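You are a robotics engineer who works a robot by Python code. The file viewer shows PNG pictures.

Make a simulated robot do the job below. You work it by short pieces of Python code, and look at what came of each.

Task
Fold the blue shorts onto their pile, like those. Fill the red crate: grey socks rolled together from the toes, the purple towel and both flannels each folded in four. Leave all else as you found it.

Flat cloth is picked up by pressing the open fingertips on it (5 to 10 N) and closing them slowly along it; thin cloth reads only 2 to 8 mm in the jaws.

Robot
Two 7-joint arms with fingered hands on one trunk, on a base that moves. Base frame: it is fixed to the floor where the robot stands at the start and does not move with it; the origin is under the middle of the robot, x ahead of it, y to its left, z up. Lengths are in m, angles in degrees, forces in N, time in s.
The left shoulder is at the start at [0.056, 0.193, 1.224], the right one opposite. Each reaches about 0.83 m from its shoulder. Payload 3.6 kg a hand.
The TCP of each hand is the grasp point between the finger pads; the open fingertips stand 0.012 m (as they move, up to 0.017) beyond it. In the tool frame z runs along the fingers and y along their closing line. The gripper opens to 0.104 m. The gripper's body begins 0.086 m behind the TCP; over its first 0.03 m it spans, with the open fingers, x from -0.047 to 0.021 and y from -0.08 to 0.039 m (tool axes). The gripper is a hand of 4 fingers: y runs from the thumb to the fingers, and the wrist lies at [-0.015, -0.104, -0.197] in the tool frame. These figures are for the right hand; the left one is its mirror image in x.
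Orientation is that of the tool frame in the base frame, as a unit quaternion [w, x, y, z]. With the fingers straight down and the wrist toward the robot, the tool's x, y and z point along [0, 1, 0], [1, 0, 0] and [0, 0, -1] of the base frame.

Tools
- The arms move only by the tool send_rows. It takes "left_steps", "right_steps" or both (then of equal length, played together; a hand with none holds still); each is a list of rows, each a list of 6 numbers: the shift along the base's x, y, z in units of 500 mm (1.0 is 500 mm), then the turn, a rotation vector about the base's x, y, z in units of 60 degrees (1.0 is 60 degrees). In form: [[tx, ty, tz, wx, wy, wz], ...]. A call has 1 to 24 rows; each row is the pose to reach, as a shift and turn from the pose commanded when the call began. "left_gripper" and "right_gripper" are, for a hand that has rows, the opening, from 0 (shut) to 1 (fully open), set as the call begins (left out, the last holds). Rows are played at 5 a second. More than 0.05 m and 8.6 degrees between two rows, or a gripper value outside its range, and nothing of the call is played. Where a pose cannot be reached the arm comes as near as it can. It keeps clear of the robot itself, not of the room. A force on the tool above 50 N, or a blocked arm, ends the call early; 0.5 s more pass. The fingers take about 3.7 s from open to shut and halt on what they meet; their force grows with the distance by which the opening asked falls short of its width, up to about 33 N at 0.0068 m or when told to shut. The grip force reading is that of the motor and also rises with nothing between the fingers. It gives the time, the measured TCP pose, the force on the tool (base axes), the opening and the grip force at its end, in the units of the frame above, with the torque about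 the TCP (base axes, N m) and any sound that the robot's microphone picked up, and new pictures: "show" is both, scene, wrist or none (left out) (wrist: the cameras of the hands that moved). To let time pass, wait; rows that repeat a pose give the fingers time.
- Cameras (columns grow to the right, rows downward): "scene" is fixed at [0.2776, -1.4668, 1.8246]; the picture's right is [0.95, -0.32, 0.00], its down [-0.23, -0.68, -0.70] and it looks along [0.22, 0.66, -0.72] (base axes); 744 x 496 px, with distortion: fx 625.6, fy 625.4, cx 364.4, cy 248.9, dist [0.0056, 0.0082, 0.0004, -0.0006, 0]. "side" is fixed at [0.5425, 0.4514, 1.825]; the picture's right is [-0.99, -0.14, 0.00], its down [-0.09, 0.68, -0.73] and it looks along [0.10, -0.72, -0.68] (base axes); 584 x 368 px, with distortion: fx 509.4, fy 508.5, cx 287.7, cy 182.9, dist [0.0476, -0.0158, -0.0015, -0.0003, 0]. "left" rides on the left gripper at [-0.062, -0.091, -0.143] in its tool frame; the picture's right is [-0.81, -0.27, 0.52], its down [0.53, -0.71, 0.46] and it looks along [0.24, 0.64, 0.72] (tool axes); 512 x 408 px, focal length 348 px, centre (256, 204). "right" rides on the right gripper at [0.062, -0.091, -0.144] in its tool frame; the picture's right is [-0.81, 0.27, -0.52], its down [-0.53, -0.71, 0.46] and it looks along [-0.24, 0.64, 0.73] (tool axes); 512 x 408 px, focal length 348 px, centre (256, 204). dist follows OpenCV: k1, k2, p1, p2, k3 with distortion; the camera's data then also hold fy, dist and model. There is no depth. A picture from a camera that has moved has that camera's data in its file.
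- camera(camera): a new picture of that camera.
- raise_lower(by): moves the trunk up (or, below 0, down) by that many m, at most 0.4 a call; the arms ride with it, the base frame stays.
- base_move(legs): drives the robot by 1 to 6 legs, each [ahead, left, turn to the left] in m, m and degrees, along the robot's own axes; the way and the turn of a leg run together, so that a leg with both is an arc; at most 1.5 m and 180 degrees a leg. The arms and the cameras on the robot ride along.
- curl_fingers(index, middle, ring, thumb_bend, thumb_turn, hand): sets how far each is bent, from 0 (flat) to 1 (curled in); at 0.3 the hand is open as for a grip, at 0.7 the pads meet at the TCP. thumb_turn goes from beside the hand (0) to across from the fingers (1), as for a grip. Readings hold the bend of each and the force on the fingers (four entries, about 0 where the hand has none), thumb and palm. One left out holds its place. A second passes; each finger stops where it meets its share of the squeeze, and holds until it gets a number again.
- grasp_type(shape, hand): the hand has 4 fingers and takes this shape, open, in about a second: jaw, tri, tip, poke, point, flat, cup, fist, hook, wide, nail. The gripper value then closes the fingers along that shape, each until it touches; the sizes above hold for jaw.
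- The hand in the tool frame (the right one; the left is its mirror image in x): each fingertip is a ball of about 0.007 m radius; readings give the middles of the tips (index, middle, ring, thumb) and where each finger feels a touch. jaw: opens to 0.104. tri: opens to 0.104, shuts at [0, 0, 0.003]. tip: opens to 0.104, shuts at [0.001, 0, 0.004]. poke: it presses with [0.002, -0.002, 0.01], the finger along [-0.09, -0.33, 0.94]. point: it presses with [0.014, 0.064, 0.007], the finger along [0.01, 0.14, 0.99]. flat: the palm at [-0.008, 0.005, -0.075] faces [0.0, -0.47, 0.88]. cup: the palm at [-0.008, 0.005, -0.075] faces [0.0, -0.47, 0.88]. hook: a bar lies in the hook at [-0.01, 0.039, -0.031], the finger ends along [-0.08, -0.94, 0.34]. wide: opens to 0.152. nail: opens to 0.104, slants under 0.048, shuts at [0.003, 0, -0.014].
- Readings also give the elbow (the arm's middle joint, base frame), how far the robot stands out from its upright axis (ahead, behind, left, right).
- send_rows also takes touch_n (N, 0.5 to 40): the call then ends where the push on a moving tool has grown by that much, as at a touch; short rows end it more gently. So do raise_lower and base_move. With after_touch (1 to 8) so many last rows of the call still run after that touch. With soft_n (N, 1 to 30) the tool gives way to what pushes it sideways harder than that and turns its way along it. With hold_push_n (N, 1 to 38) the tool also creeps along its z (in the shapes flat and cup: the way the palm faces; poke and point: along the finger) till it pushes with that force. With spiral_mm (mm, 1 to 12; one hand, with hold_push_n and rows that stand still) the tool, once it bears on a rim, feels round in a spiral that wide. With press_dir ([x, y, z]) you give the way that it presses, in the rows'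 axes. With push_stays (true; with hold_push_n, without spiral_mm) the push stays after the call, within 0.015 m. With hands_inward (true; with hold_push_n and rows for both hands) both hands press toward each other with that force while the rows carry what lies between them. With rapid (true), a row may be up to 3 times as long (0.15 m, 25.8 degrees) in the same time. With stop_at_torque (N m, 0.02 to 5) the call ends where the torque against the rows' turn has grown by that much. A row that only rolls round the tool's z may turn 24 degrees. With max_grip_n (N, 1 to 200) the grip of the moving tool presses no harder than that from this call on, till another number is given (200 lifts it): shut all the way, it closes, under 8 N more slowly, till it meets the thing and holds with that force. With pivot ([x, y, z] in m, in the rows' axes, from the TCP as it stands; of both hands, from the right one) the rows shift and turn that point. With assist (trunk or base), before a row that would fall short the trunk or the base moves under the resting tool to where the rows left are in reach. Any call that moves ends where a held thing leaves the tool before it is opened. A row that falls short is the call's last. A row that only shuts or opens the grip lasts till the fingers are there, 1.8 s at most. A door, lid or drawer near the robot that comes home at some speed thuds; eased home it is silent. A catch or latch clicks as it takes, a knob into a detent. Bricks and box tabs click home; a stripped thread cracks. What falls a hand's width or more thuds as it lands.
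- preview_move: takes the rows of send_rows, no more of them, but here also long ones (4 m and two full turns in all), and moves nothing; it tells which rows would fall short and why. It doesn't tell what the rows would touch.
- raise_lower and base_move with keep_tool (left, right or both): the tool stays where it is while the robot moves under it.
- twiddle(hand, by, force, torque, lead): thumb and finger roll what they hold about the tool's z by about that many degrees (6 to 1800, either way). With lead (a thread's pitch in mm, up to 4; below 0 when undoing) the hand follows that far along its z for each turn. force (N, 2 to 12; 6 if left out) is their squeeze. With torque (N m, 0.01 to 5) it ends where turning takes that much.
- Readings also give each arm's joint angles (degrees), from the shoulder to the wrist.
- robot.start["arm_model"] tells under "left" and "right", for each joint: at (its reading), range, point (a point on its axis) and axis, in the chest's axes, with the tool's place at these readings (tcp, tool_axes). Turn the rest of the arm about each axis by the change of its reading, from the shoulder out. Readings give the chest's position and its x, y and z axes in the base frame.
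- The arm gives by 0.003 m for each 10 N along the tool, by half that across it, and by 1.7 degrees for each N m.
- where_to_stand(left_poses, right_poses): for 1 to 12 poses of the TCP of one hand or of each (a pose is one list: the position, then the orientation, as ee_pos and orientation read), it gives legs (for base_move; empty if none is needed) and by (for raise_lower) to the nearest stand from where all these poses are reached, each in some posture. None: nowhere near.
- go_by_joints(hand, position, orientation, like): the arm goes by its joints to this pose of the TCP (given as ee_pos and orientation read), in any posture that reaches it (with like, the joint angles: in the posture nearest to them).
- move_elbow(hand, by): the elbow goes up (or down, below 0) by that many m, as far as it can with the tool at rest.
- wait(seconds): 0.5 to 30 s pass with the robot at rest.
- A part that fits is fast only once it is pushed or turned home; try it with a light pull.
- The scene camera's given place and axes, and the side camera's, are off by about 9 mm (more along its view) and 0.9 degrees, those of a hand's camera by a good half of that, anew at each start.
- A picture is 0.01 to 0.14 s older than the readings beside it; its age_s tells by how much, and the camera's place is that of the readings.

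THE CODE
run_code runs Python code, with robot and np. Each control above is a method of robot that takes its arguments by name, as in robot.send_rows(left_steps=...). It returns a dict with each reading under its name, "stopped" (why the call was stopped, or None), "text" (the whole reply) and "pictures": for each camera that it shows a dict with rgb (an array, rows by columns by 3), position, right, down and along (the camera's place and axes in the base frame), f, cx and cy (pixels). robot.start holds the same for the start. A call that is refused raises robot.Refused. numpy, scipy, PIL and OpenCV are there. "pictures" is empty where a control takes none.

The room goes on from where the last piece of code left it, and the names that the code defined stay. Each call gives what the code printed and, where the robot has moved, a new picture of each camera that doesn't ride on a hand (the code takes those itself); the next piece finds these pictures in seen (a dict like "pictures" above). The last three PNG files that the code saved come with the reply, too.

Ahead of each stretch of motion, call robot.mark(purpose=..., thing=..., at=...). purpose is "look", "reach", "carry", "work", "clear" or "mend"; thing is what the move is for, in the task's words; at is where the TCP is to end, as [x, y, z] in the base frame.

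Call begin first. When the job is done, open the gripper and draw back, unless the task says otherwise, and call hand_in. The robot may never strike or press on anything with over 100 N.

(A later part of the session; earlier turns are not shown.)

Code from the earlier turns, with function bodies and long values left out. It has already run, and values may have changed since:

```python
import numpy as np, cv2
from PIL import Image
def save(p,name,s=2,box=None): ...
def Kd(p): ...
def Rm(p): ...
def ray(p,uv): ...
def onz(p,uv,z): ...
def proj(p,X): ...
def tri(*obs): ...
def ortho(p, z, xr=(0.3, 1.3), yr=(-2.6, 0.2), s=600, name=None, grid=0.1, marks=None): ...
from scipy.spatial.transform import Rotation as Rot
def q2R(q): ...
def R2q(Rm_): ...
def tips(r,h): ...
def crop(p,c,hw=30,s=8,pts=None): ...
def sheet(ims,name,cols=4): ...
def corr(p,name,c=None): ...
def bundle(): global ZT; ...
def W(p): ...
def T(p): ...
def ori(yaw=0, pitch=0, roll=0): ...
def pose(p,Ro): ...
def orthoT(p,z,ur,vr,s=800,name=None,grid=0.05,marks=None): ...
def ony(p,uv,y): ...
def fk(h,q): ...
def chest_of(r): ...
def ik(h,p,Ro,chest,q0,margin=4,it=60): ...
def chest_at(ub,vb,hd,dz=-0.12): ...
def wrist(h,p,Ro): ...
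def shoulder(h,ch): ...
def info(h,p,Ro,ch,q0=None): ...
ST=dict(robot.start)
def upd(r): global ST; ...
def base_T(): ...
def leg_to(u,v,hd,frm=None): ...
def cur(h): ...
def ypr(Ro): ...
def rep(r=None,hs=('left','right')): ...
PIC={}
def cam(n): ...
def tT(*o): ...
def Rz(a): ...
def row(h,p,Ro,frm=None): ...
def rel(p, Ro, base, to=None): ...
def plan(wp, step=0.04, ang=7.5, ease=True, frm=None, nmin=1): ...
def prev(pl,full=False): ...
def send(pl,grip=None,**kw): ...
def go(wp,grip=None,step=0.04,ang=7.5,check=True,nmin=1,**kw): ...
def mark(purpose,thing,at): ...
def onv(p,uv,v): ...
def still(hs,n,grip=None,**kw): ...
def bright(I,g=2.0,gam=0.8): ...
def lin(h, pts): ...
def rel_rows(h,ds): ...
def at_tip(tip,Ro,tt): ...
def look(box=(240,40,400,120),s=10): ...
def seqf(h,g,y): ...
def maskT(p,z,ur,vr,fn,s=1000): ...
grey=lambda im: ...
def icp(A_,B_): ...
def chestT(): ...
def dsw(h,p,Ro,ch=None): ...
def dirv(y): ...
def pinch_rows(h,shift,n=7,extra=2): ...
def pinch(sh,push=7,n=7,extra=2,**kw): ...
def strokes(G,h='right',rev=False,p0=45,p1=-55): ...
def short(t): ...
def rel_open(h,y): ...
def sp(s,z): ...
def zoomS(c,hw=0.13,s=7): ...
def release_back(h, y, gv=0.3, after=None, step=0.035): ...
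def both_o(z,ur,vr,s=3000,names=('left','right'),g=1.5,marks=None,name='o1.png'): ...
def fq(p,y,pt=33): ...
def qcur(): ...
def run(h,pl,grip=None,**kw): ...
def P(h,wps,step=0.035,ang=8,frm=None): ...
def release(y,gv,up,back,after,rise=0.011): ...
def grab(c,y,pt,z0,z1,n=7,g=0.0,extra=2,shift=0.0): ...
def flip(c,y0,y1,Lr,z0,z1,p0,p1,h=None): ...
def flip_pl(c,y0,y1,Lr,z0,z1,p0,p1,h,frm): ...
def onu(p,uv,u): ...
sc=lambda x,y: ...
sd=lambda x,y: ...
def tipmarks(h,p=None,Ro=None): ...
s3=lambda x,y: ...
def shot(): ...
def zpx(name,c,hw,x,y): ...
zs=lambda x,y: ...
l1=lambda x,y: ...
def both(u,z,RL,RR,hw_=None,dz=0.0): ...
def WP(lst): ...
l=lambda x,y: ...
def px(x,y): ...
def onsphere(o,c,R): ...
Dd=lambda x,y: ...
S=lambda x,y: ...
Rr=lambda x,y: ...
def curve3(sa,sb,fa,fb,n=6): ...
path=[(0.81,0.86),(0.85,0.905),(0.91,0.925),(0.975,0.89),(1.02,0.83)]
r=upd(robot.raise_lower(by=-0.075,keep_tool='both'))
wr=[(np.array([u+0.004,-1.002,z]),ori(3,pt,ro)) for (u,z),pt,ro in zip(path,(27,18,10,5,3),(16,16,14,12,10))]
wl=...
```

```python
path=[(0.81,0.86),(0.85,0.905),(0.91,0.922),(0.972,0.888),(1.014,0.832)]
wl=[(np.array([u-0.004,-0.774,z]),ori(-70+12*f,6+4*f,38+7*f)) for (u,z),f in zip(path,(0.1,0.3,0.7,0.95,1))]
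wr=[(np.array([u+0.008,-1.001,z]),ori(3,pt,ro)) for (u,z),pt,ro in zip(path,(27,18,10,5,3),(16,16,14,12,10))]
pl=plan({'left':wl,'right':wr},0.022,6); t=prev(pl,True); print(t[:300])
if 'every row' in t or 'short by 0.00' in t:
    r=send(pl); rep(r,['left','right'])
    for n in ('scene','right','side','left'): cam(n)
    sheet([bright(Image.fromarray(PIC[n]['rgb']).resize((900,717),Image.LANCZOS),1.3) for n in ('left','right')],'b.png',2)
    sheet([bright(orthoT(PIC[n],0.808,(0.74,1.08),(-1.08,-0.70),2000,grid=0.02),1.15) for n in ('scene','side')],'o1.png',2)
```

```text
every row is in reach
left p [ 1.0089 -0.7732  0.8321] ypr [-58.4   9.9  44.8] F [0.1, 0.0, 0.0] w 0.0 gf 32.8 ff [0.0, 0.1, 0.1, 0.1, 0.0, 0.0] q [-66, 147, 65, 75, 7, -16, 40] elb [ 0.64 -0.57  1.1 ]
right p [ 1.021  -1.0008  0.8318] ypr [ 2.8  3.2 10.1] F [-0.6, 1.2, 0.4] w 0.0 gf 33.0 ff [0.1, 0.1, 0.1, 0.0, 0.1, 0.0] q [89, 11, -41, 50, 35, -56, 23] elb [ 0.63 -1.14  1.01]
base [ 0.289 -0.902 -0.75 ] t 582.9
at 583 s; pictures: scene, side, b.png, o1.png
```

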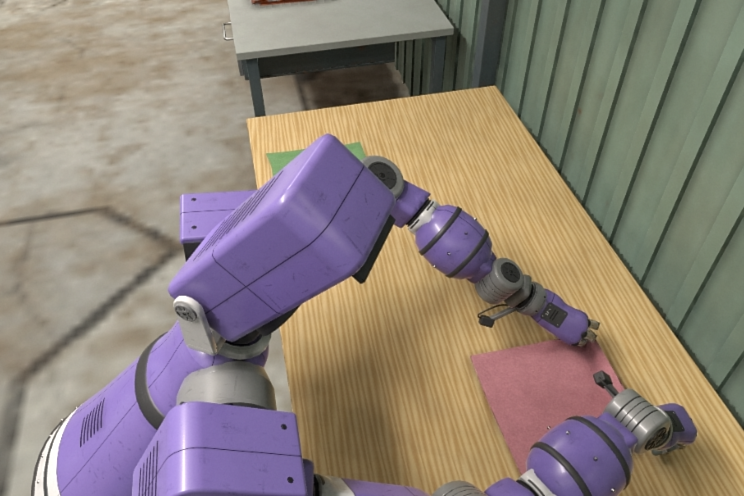

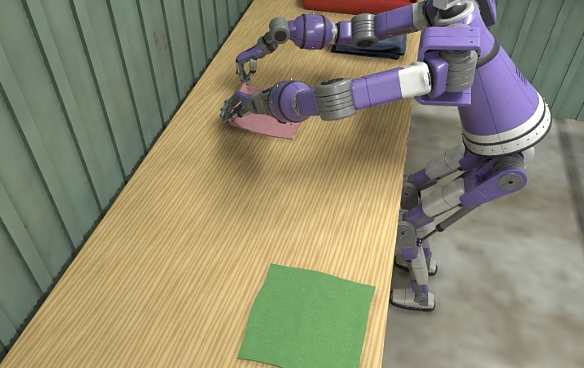

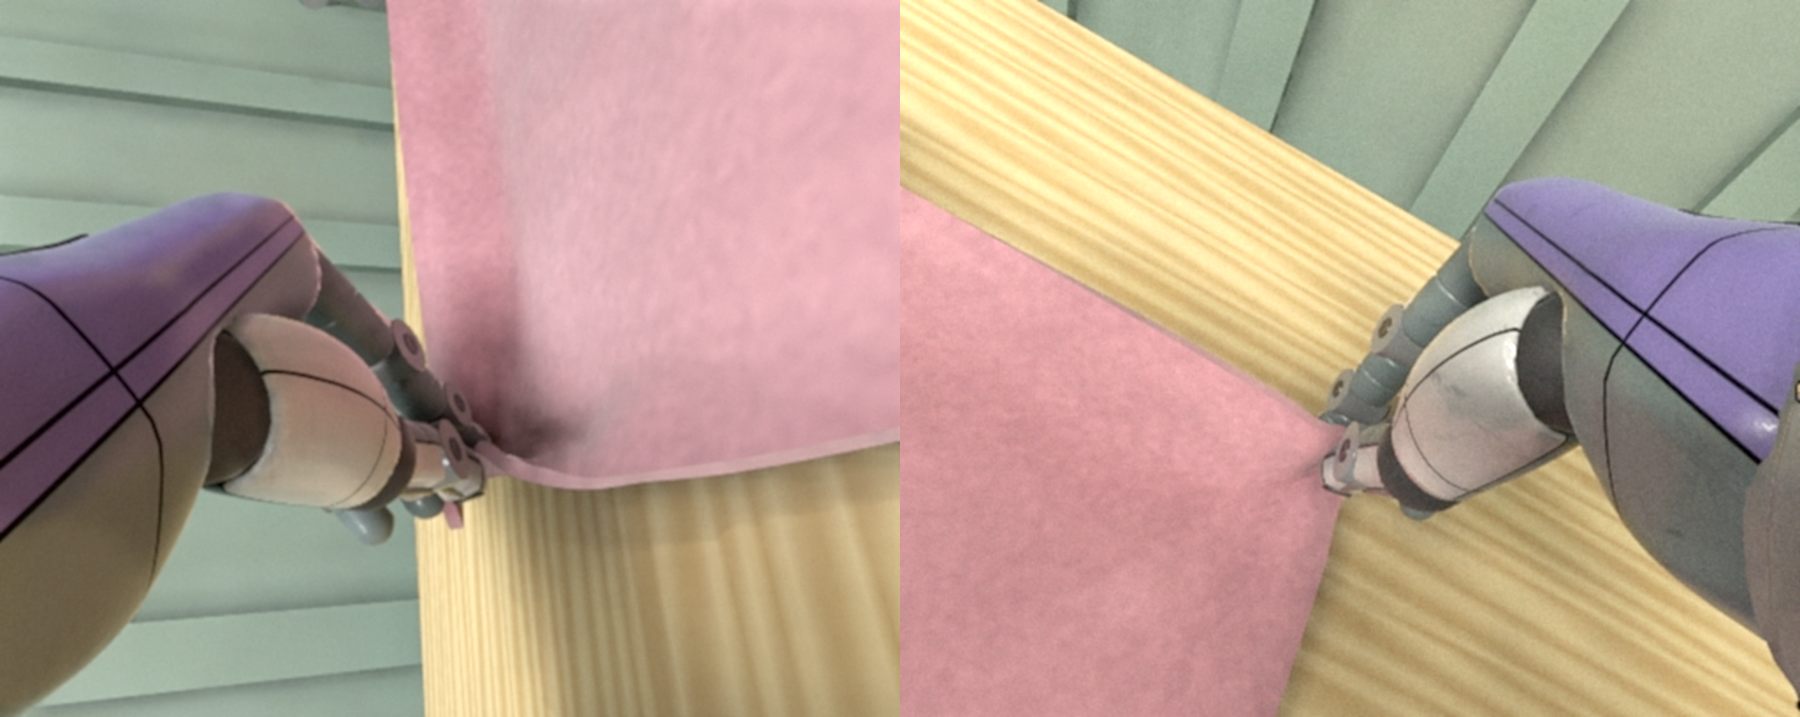

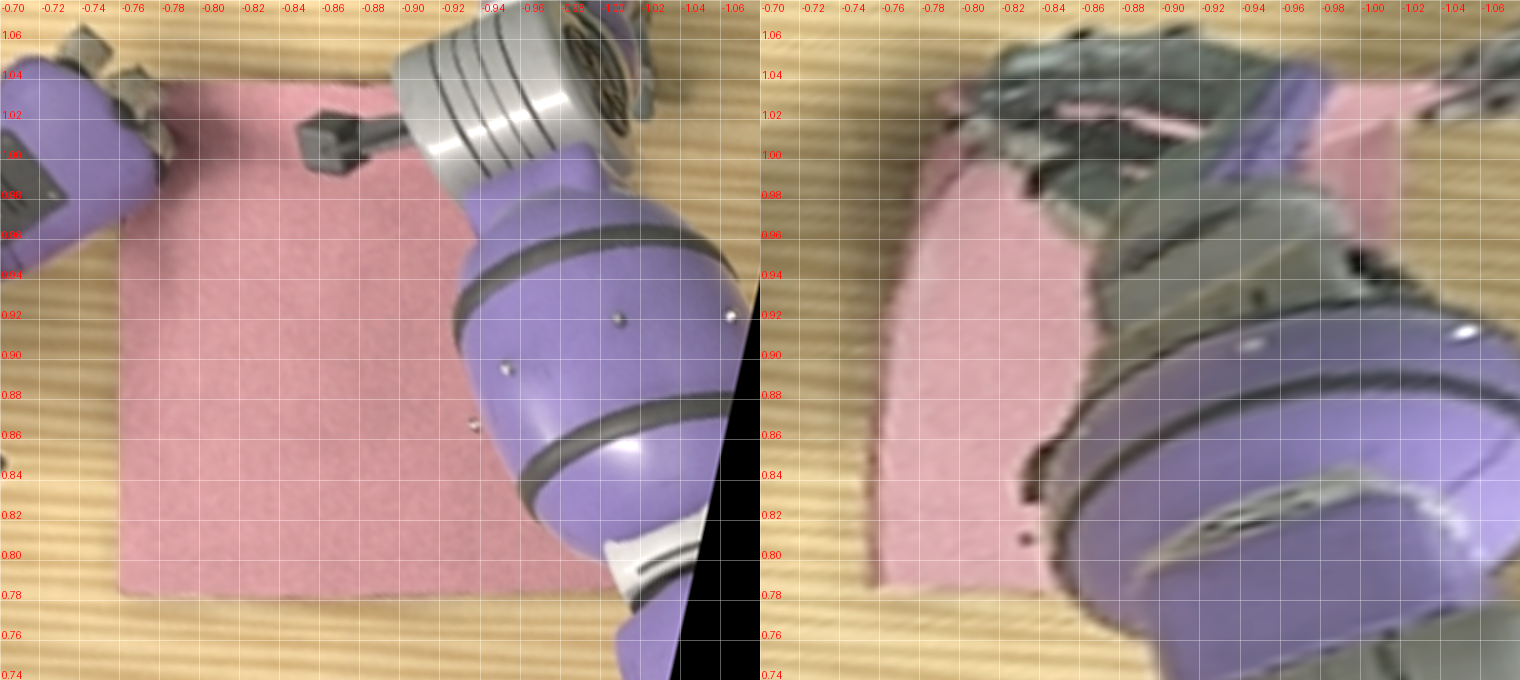

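```python
pl_,Rl=cur('left'); pr_,Rr_=cur('right')
zs=(0,0.001,0.002,0.004,0.008,0.016,0.028,0.04,0.046)
pl={'left':[(pl_+[-0.35*max(0,z-0.004),0.12*max(0,z-0.004),z],Rl) for z in zs],'right':[(pr_+[0.004*min(1,k/4)-0.1*max(0,z-0.01),-0.25*max(0,z-0.002),z],Rr_) for k,z in enumerate(zs)]}
print(prev(pl))
mark('clear','pink flannel',pl['right'][-1][0])
r=send(pl,grip={'left':0.55,'right':0.55}); rep(r,['left','right'])
for n in ('scene','right','side','left'): cam(n)
sheet([bright(Image.fromarray(PIC[n]['rgb']).resize((900,717),Image.LANCZOS),1.3) for n in ('left','right')],'b.png',2)
sheet([bright(orthoT(PIC[n],0.806,(0.74,1.08),(-1.08,-0.70),2000,grid=0.02),1.15) for n in ('left','right','scene','side')],'o1.png',2)
```

```text
every row is in reach
left p [ 0.995  -0.7683  0.8775] ypr [-58.2   9.9  45. ] F [-0.1, 0.4, -0.1] w 0.0564 gf 0.0 ff [0.0, 0.0, 0.0, 0.0, 0.0, 0.1] q [-57, 143, 60, 84, 13, -19, 39] elb [ 0.63 -0.55  1.15]
right p [ 1.0222 -1.012   0.8774] ypr [ 2.7  3.  10.1] F [-0.4, 0.6, -0.1] w 0.0569 gf 0.1 ff [0.0, 0.0, 0.0, 0.0, 0.0, 0.0] q [91, 13, -40, 54, 36, -62, 23] elb [ 0.64 -1.15  1.02]
base [ 0.289 -0.902 -0.85 ] t 586.0
at 586 s; pictures: scene, side, b.png, o1.png
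```

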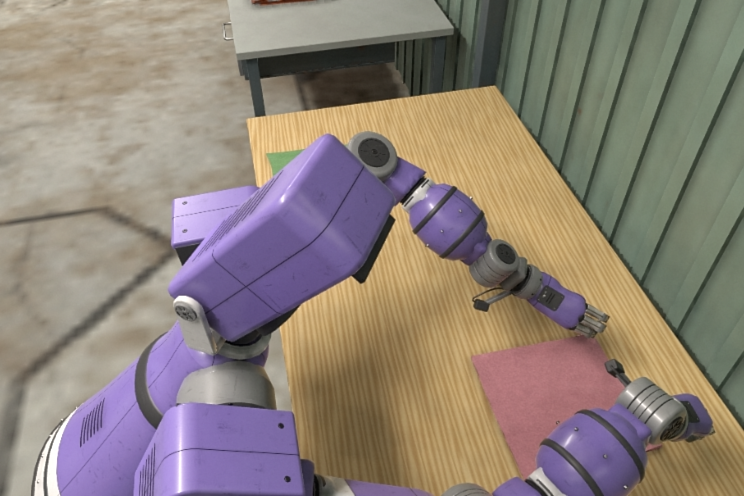

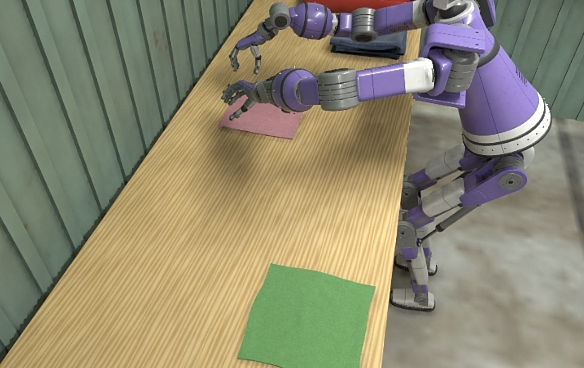

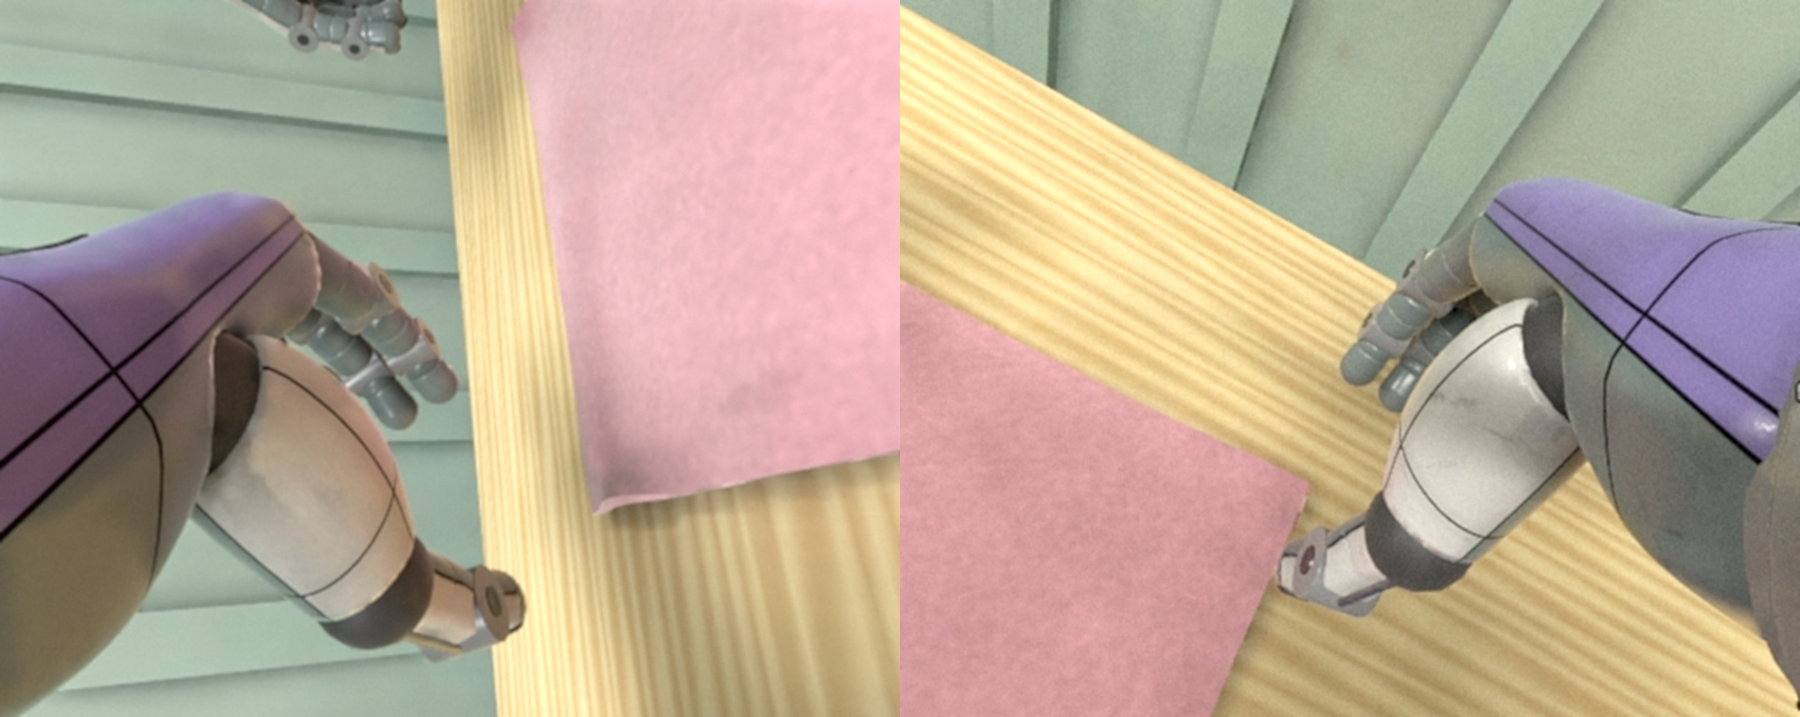

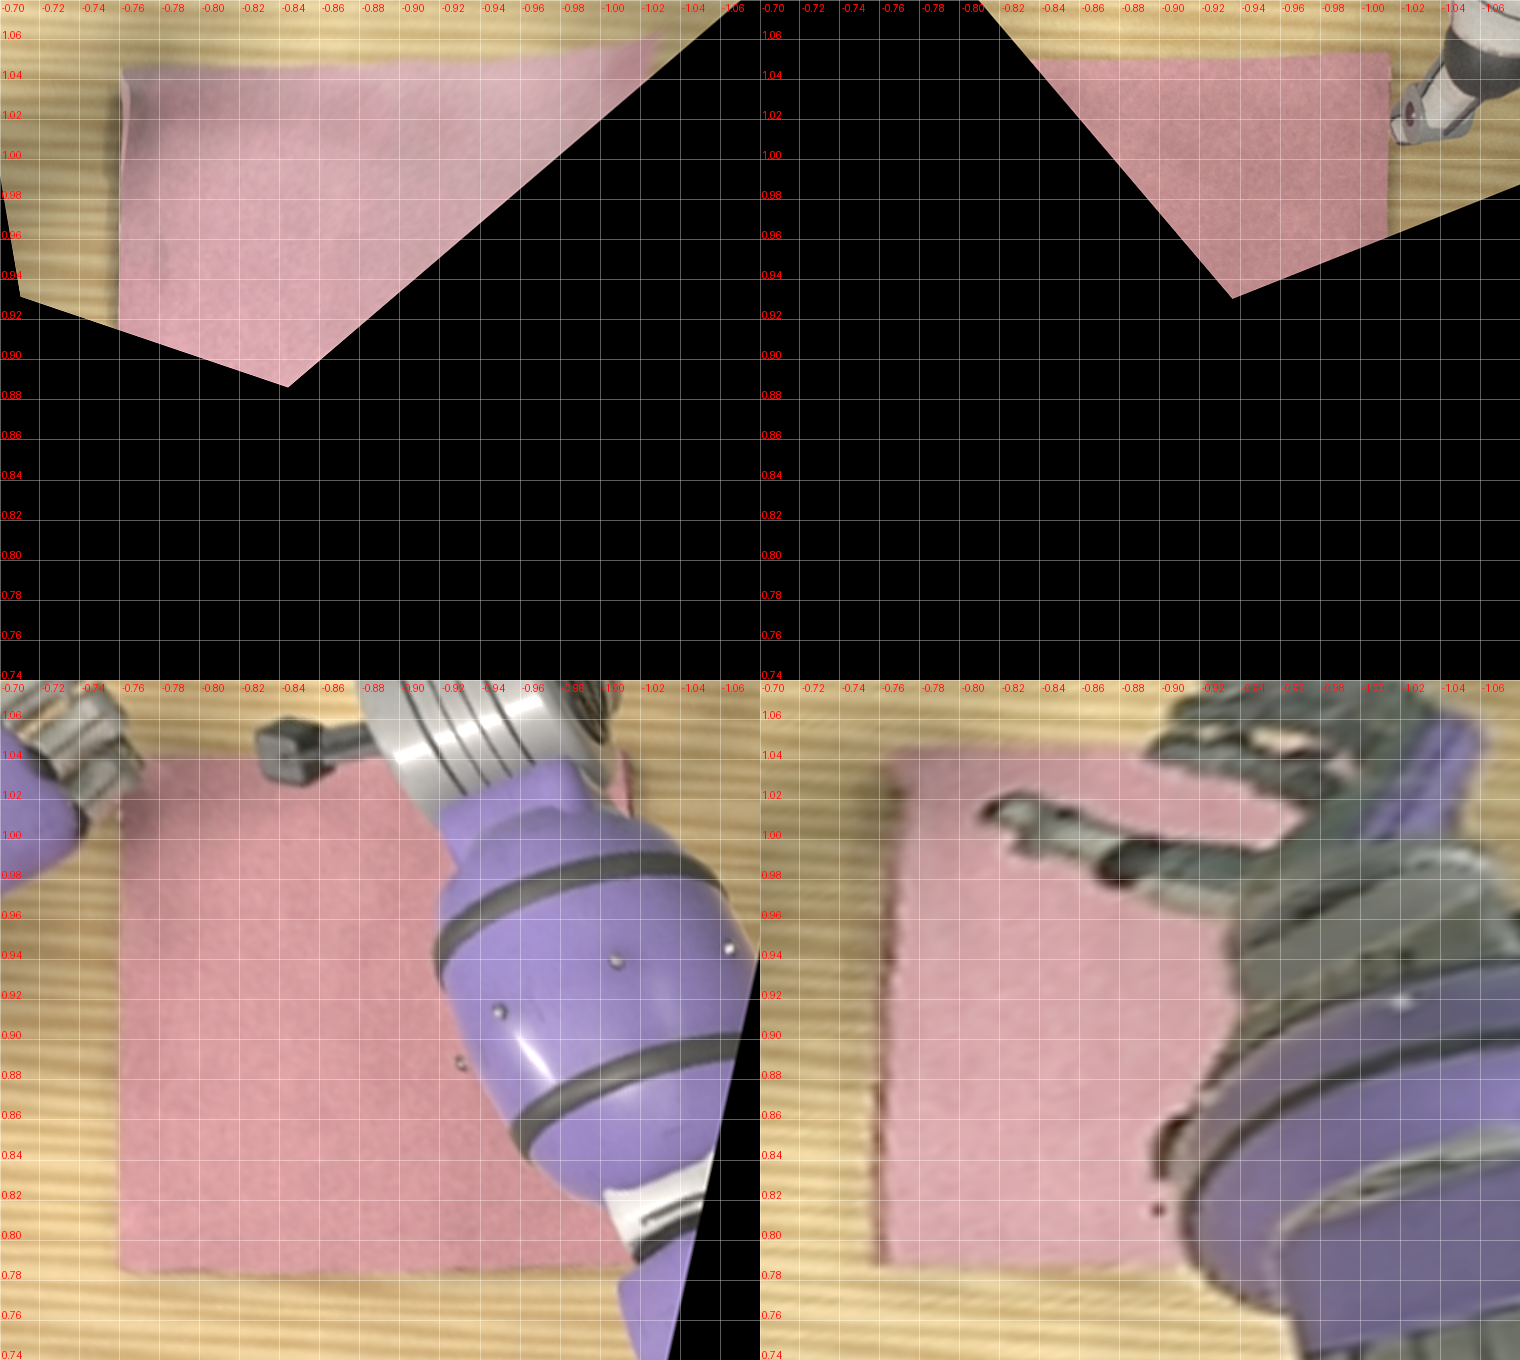

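```python
vL,vR=-0.796,-0.979; uL,uR=0.9145,0.919
R0_=ori(1,0.5)
wl=[(np.array([0.95,-0.785,0.885]),ori(-30,6,22)),(np.array([uL,vL,0.85]),ori(-3,1,2)),(np.array([uL,vL,0.8185]),R0_)]
wr=[(np.array([0.97,-0.995,0.88]),ori(2,2,5)),(np.array([uR,vR,0.85]),R0_),(np.array([uR,vR,0.8185]),R0_)]
lay=[(0.0,0.87,0),(0.0,0.925,0),(-0.015,0.915,0),(-0.05,0.90,2),(-0.10,0.875,10),(-0.145,0.845,25),(-0.165,0.826,35)]
ll=[(np.array([uL+a,vL,z]),ori(1,pt)) for a,z,pt in lay]; lr=[(np.array([uR+a,vR,z]),ori(1,pt)) for a,z,pt in lay]
print(prev(plan({'left':wl,'right':wr},0.03,7),True))
print(prev(plan({'left':wl+ll,'right':wr+lr},0.04,8),True))
print([round(float(dsw('left',*w)),3) for w in ll])
```

```text
left hand would fall short: row 13 (row 13: joint 1, 2 at its end (1 is at the shoulder); short by 0.006 m and 1.0 degrees; another posture of the arm reaches the last pose; with assist the robot looks for a place from which the rows are in reach)
every row is in reach
[0.462, 0.456, 0.442, 0.403, 0.339, 0.294, 0.299]
at 586 s; pictures: scene, side
```

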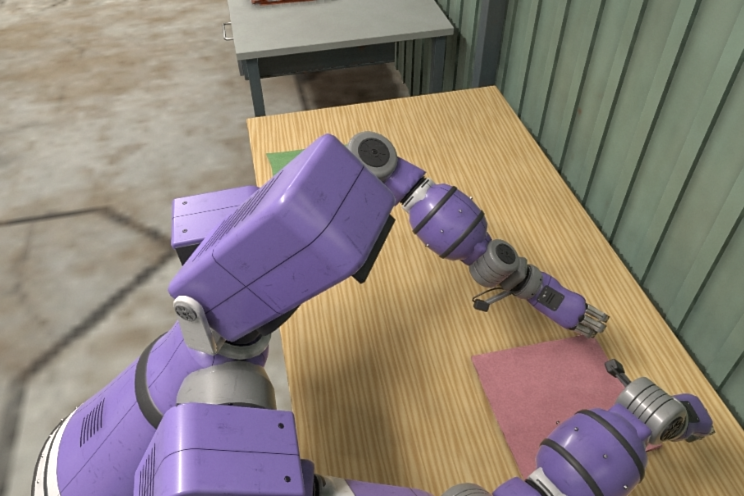

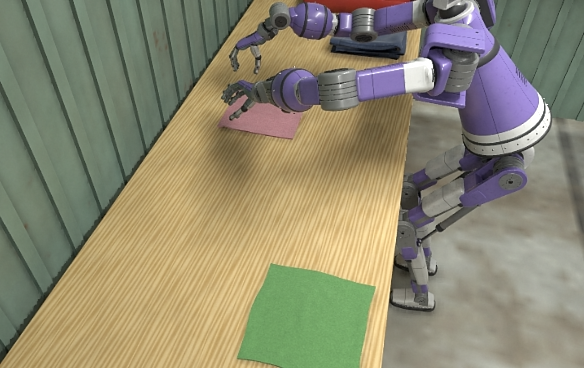

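```python
from scipy.optimize import least_squares
print([k for k in ST if 'chest' in k or 'joint' in k])
def fk(h,q):
    m=robot.start['arm_model'][h]; M=np.eye(3); t=np.zeros(3); pts=[]
    for a0,p,ax,qq in zip(m['at'],m['point'],m['axis'],q):
        ax=np.array(ax)/np.linalg.norm(ax); Rj=Rot.from_rotvec(ax*np.radians(qq-a0)).as_matrix(); p=np.array(p)
        pts.append(M@p+t); t=M@(p-Rj@p)+t; M=M@Rj
    return M@np.array(m['tcp'])+t, M@np.array(m['tool_axes']).T, np.array(pts)
```

```text
['left_joint angles', 'right_joint angles', 'chest position', 'chest axes', "left joints allow a turn about the tool's z of", "right joints allow a turn about the tool's z of"]
at 586 s; pictures: none, as the robot has not moved
```

```python
def fkT(h,q):
    cp,cR=chestT(); p,Rm,pts=fk(h,q); return cp+cR@p, cR@Rm, pts@cR.T+cp
q0=np.array(ST['left_joint angles']); p_,R__,_=fkT('left',q0); print(p_.round(3),cur('left')[0].round(3),np.degrees(Rot.from_matrix(R__.T@cur('left')[1]).magnitude()))
def ik(h,p,Ro,like):
    like=np.array(like,float)
    def f(q):
        a,b,_=fkT(h,q); return np.r_[(a-p)*100,Rot.from_matrix(b.T@Ro).as_rotvec()*20,(q-like)*0.002]
    rg=np.array(robot.start['arm_model'][h]['range'])
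    return least_squares(f,like,bounds=(rg[:,0],rg[:,1])).x
for tp,like in (((0.905,-0.785,0.93),[90,25,-50,95,40,-80,45]),((0.905,-0.785,0.93),[100,45,-75,95,60,-65,60])):
    q1=ik('left',np.array(tp),ori(0,1),like); print(q1.round(),fkT('left',q1)[2][3].round(2))
    for f in np.linspace(0,1,9):
        a,b,pts=fkT('left',q0+(q1-q0)*f); print('  ',a.round(2),pts[3].round(2),pts[5].round(2))
```

```text
[ 0.995 -0.769  0.878] [ 0.995 -0.768  0.878] 0.1490179050855878
[ 90.  32. -51.  97.  36. -88.  47.] [ 0.61 -0.57  1.02]
   [ 1.   -0.77  0.88] [ 0.63 -0.55  1.15] [ 0.83 -0.71  1.01]
   [ 1.01 -0.55  0.98] [ 0.57 -0.49  1.21] [ 0.82 -0.58  1.09]
   [ 0.94 -0.36  1.04] [ 0.49 -0.44  1.22] [ 0.77 -0.47  1.13]
   [ 0.84 -0.25  1.03] [ 0.43 -0.41  1.19] [ 0.71 -0.4   1.13]
   [ 0.78 -0.23  0.95] [ 0.39 -0.4   1.13] [ 0.67 -0.38  1.08]
   [ 0.78 -0.31  0.86] [ 0.4  -0.41  1.06] [ 0.69 -0.42  1.03]
   [ 0.83 -0.45  0.82] [ 0.46 -0.45  1.  ] [ 0.74 -0.5   1.01]
   [ 0.89 -0.62  0.85] [ 0.53 -0.5   0.99] [ 0.79 -0.63  1.05]
   [ 0.91 -0.79  0.93] [ 0.61 -0.57  1.02] [ 0.8  -0.77  1.13]
[109.  39. -78.  97.  49. -76.  61.] [ 0.62 -0.54  1.1 ]
   [ 1.   -0.77  0.88] [ 0.63 -0.55  1.15] [ 0.83 -0.71  1.01]
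   [ 1.01 -0.55  0.98] [ 0.57 -0.49  1.21] [ 0.82 -0.58  1.09]
   [ 0.94 -0.36  1.04] [ 0.49 -0.44  1.24] [ 0.76 -0.46  1.14]
   [ 0.84 -0.26  1.02] [ 0.42 -0.41  1.21] [ 0.7  -0.39  1.13]
   [ 0.79 -0.25  0.93] [ 0.39 -0.4   1.15] [ 0.67 -0.38  1.08]
   [ 0.8  -0.34  0.85] [ 0.41 -0.41  1.08] [ 0.7  -0.42  1.03]
   [ 0.86 -0.49  0.83] [ 0.47 -0.44  1.04] [ 0.75 -0.52  1.02]
   [ 0.9  -0.66  0.86] [ 0.55 -0.48  1.05] [ 0.79 -0.64  1.06]
   [ 0.91 -0.78  0.93] [ 0.62 -0.54  1.1 ] [ 0.8  -0.77  1.13]
at 586 s; pictures: none, as the robot has not moved
```

```python
RL0=ori(1,0.5,-7); RR0=ori(1,0.5,5)
wl=[(np.array([0.95,-0.785,0.885]),ori(-30,6,19)),(np.array([uL,vL,0.85]),ori(-3,1,-5)),(np.array([uL,vL,0.8195]),RL0)]
wr=[(np.array([0.97,-0.995,0.88]),ori(2,2,7)),(np.array([uR,vR,0.85]),RR0),(np.array([uR,vR,0.8195]),RR0)]
print(prev(plan({'left':wl+[(np.array([uL,vL,0.812]),RL0)],'right':wr+[(np.array([uR,vR,0.812]),RR0)]},0.03,7),True))
mark('reach','pink flannel',wr[-1][0])
r=go({'left':wl,'right':wr},step=0.03,ang=7)
print(tipmarks('left').round(4));print(tipmarks('right').round(4))
for n in ('scene','right','side','left'): cam(n)
sheet([bright(orthoT(PIC[n],0.806,(0.74,1.08),(-1.08,-0.70),2000,grid=0.02,marks=np.r_[tipmarks('left'),tipmarks('right')]),1.15) for n in ('left','right','scene','side')],'o1.png',2)
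```

```text
every row is in reach
left p [ 0.9152 -0.7963  0.8192] ypr [ 1.3  0.3 -7.1] F [0.1, 0.3, 0.4] w 0.0564 gf 0.0 ff [0.0, 0.1, 0.0, 0.0, 0.0, 0.0] q [-62, 146, 67, 88, 50, -46, 82] elb [ 0.63 -0.56  1.13]
right p [ 0.9189 -0.9784  0.8197] ypr [1.4 0.5 5. ] F [-0.4, 0.0, 0.2] w 0.0568 gf 0.1 ff [0.0, 0.0, 0.0, 0.1, 0.0, 0.1] q [76, 19, -46, 84, 24, -74, 41] elb [ 0.59 -1.18  0.95]
base [ 0.289 -0.902 -0.75 ] t 589.1 
[[ 0.9506 -0.8025  0.8158]
 [ 0.9506 -0.7853  0.8142]
 [ 0.9516 -0.7684  0.816 ]
 [ 0.8784 -0.7978  0.8163]]
[[ 0.9538 -0.9713  0.8158]
 [ 0.9533 -0.9883  0.8156]
 [ 0.9553 -1.0042  0.8176]
 [ 0.8835 -0.9782  0.8163]]
at 589 s; pictures: scene, side, o1.png
```

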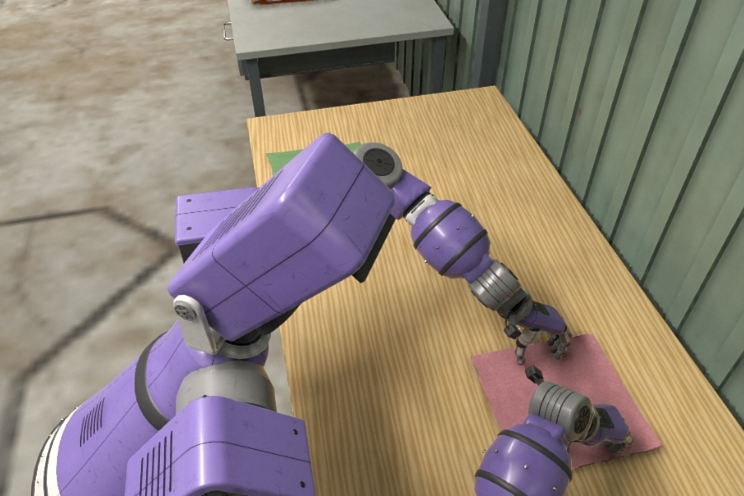

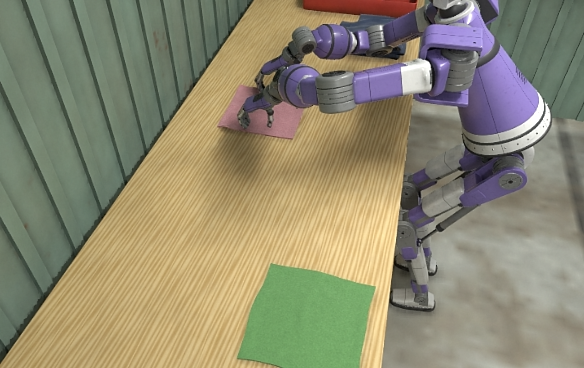

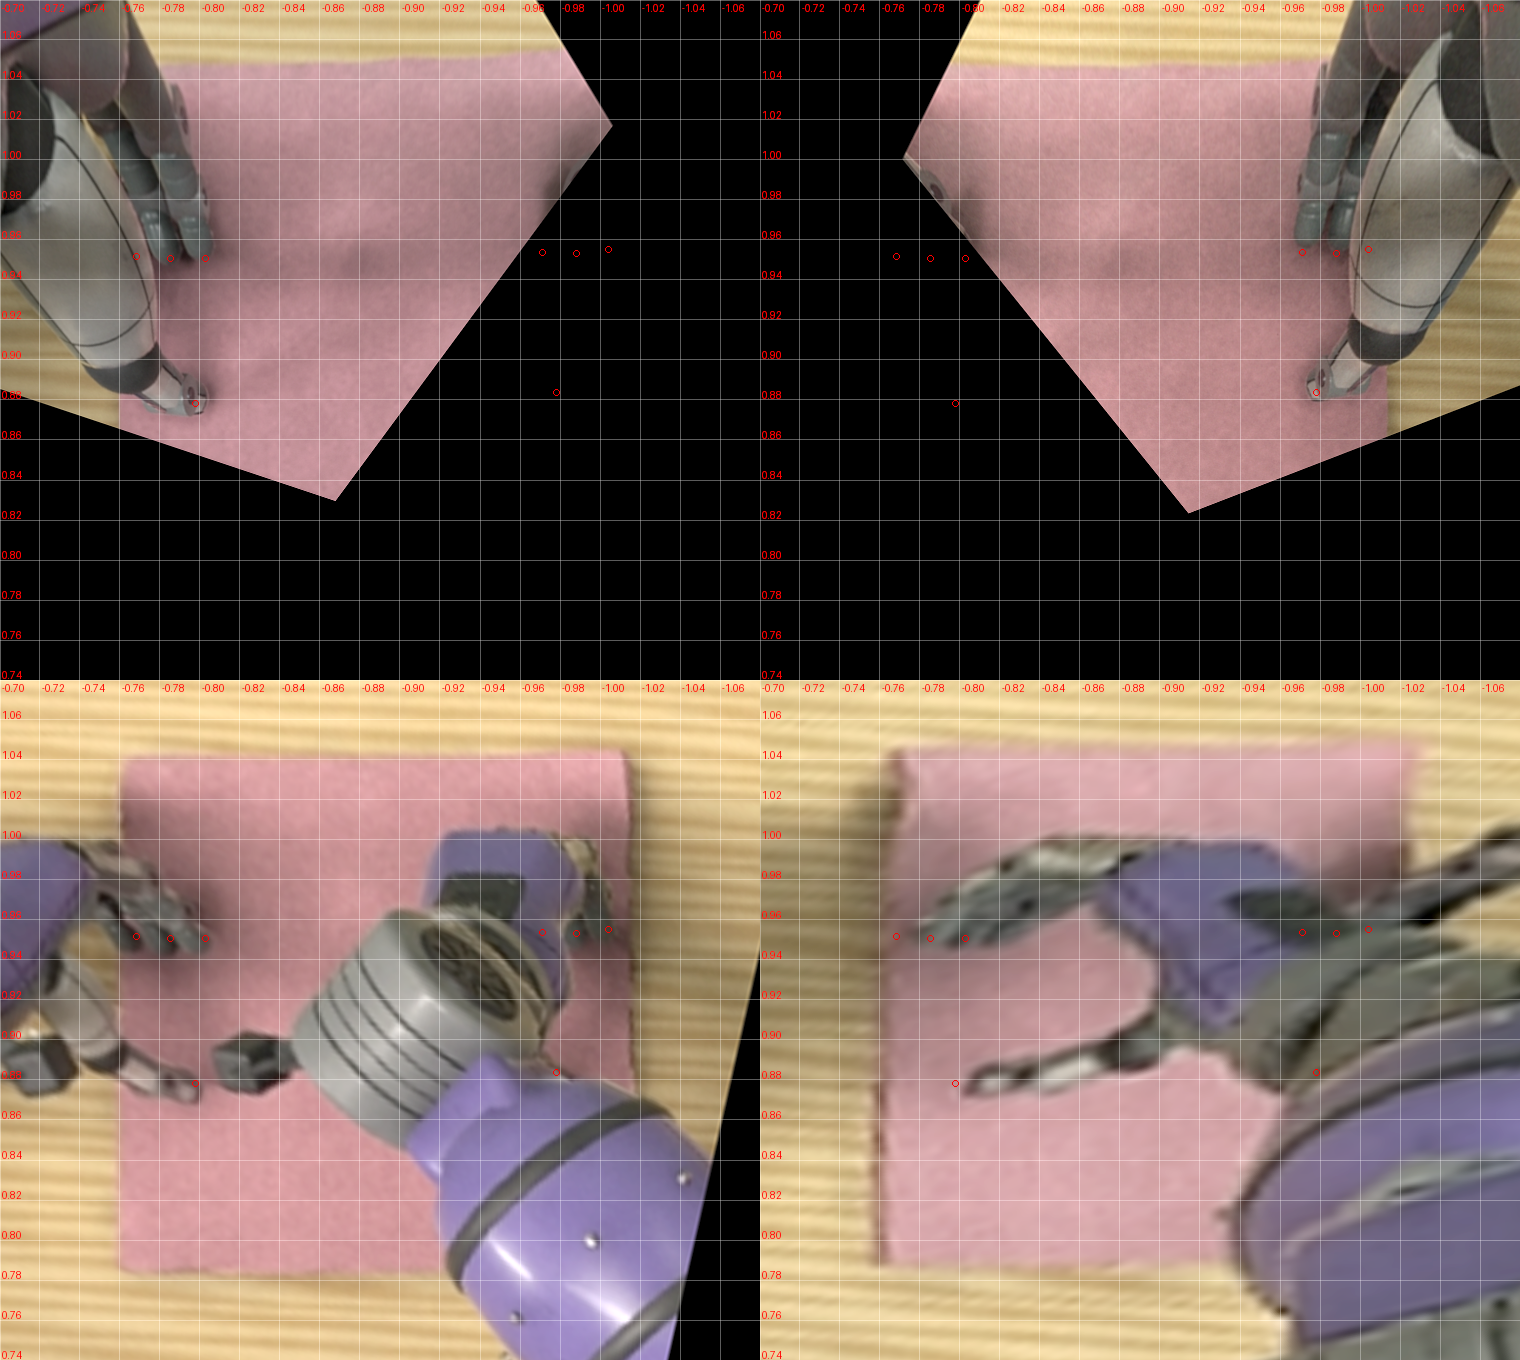

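```python
mark('work','pink flannel',[uR,vR,0.815])
pl={'left':[(np.array([uL,vL,0.8165]),ori(1,1.8,-5.5))]*3,'right':[(np.array([uR,vR,0.8165]),ori(1,1.1,4))]*3}
r=send(pl,hold_push_n=8); rep(r,['left','right'])
r=pinch({'left':[0,0,0],'right':[0,0,0]},push=8,n=10,extra=2)
print(tipmarks('left').round(4));print(tipmarks('right').round(4))
for n in ('scene','right','side','left'): cam(n)
sheet([bright(Image.fromarray(PIC[n]['rgb']).resize((900,717),Image.LANCZOS),1.3) for n in ('left','right')],'b.png',2)
sheet([bright(orthoT(PIC[n],0.806,(0.74,1.08),(-1.08,-0.70),2000,grid=0.02,marks=np.r_[tipmarks('left'),tipmarks('right')]),1.15) for n in ('scene','side')],'o1.png',2)
```

```text
left p [ 0.9146 -0.7972  0.8148] ypr [ 1.1  1.8 -5.4] F [0.0, 0.9, 8.5] w 0.0565 gf 0.1 ff [0.0, 0.1, 0.0, 0.0, 0.0, 0.0] q [-62, 146, 67, 89, 46, -47, 84] elb [ 0.64 -0.56  1.13]
right p [ 0.9192 -0.9782  0.814 ] ypr [0.7 1.3 4.1] F [-0.5, -0.1, 8.4] w 0.0569 gf 0.1 ff [0.1, 0.0, 0.0, 0.1, 0.0, 0.0] q [75, 19, -46, 84, 22, -74, 42] elb [ 0.58 -1.18  0.95]
base [ 0.289 -0.902 -0.75 ] t 590.1 
left p [ 0.9149 -0.7975  0.8149] ypr [ 1.1  2.  -5.4] F [-0.8, 1.3, 8.0] w 0.0 gf 33.0 ff [0.0, 0.1, 0.0, 0.0, 0.0, 0.0] q [-62, 146, 67, 89, 46, -47, 84] elb [ 0.64 -0.56  1.13]
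right p [ 0.9187 -0.978   0.8146] ypr [0.8 1.4 4.1] F [0.1, 0.4, 8.4] w 0.0 gf 32.4 ff [0.1, 0.1, 0.0, 0.0, 0.0, 0.0] q [75, 19, -46, 84, 22, -74, 42] elb [ 0.58 -1.18  0.95]
base [ 0.289 -0.902 -0.75 ] t 595.5 
[[ 0.9188 -0.8047  0.8118]
 [ 0.9158 -0.7879  0.8115]
 [ 0.9146 -0.7689  0.813 ]
 [ 0.9015 -0.7982  0.8114]]
[[ 0.9203 -0.9702  0.8111]
 [ 0.9194 -0.9888  0.8098]
 [ 0.9182 -1.0048  0.8115]
 [ 0.9048 -0.9782  0.811 ]]
at 596 s; pictures: scene, side, b.png, o1.png
```

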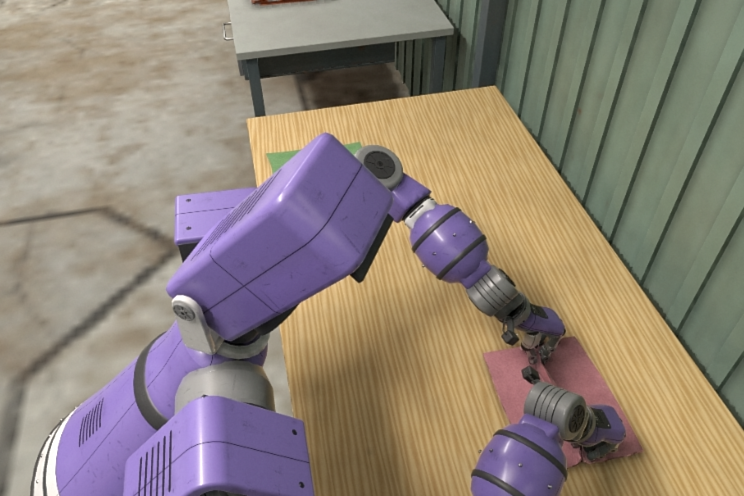

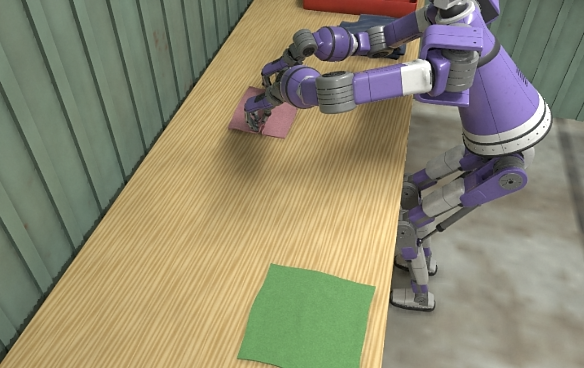

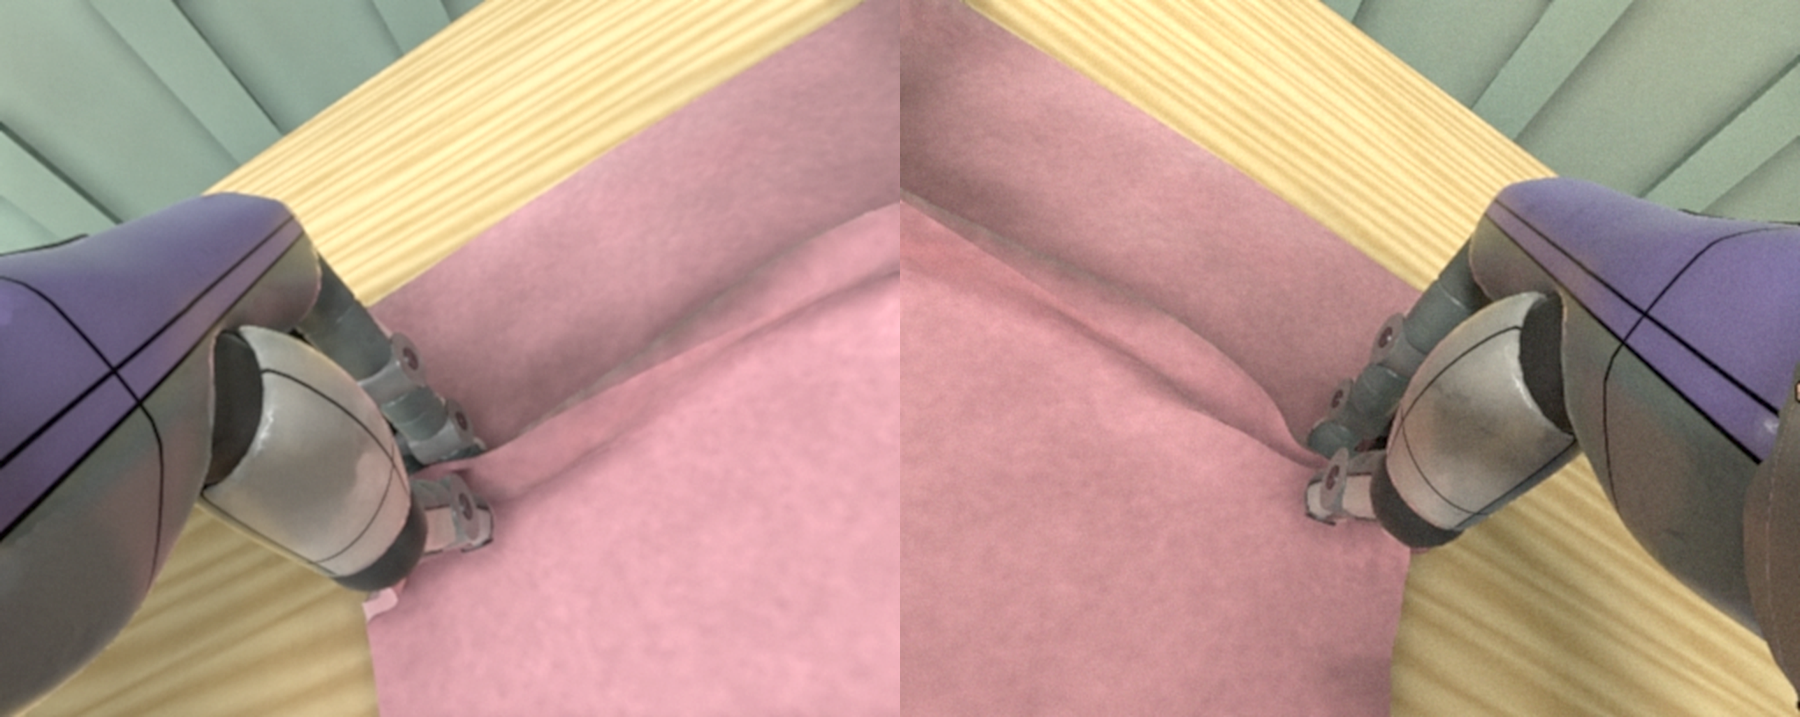

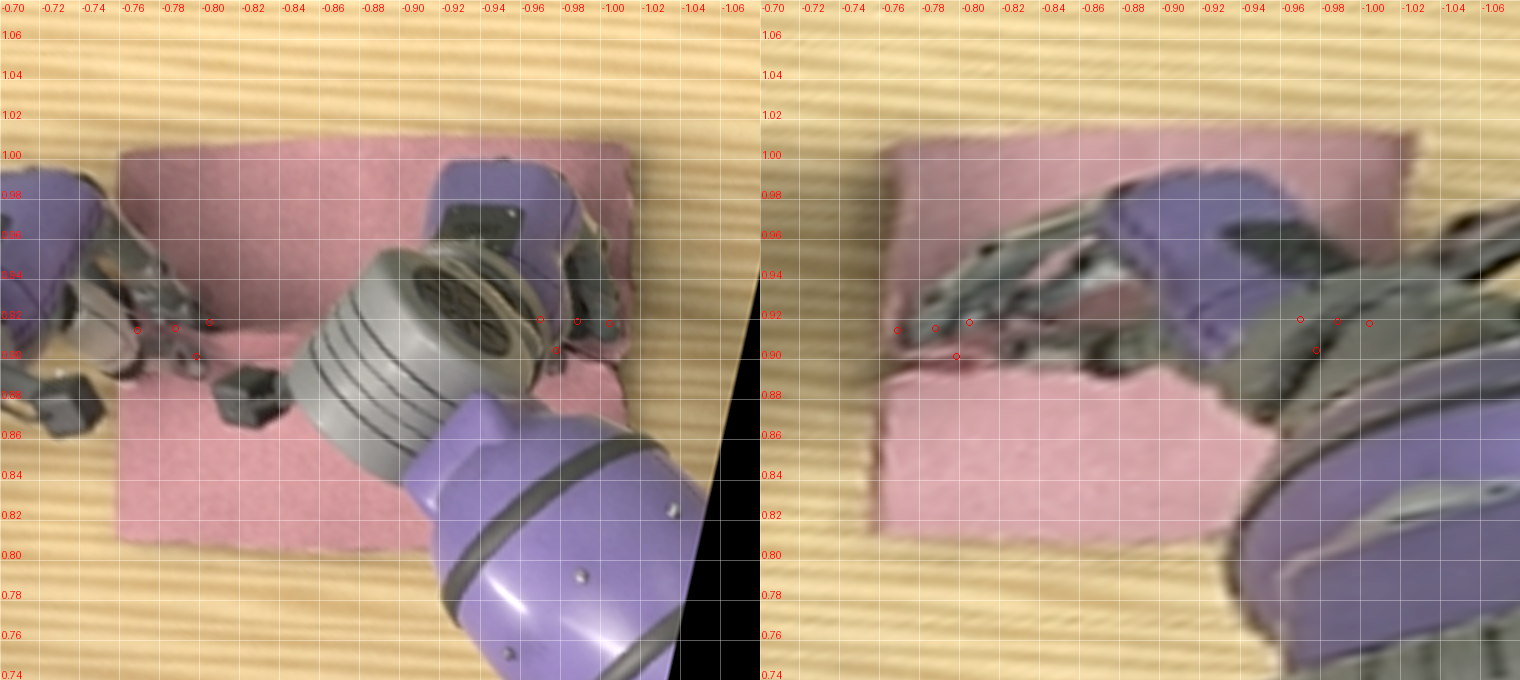

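```python
pL,RL=cur('left'); pR,RR=cur('right')
wl=[(pL+[0,0,0.03],RL),(pL+[0.004,0.001,0.118],ori(1,0,-5))]; wr=[(pR+[0,0,0.03],RR),(pR+[0.0,-0.001,0.118],ori(1,0,4))]
mark('work','pink flannel',wr[-1][0])
r=go({'left':wl,'right':wr},step=0.022,ang=6)
for n in ('scene','right','side','left'): cam(n)
sheet([bright(Image.fromarray(PIC[n]['rgb']).resize((900,717),Image.LANCZOS),1.3) for n in ('left','right')],'b.png',2)
cz=np.array([0.915,-0.87,0.88]); zoomS(cz,hw=0.17)
```

```text
left p [ 0.9181 -0.7962  0.9279] ypr [ 0.9 -0.  -5. ] F [0.0, -0.8, -0.2] w 0.0 gf 32.8 ff [0.0, 0.0, 0.0, 0.0, 0.0, 0.0] q [-49, 144, 70, 93, 65, -55, 72] elb [ 0.63 -0.55  1.19]
right p [ 0.9188 -0.9794  0.9272] ypr [ 0.9 -0.3  3.9] F [0.0, 1.6, -0.2] w 0.0 gf 33.0 ff [0.0, 0.0, 0.0, 0.0, 0.0, 0.0] q [86, 18, -41, 89, 29, -90, 40] elb [ 0.62 -1.18  1.  ]
base [ 0.289 -0.902 -0.85 ] t 598.0
at 600 s; pictures: scene, side, b.png, zoom.png
```

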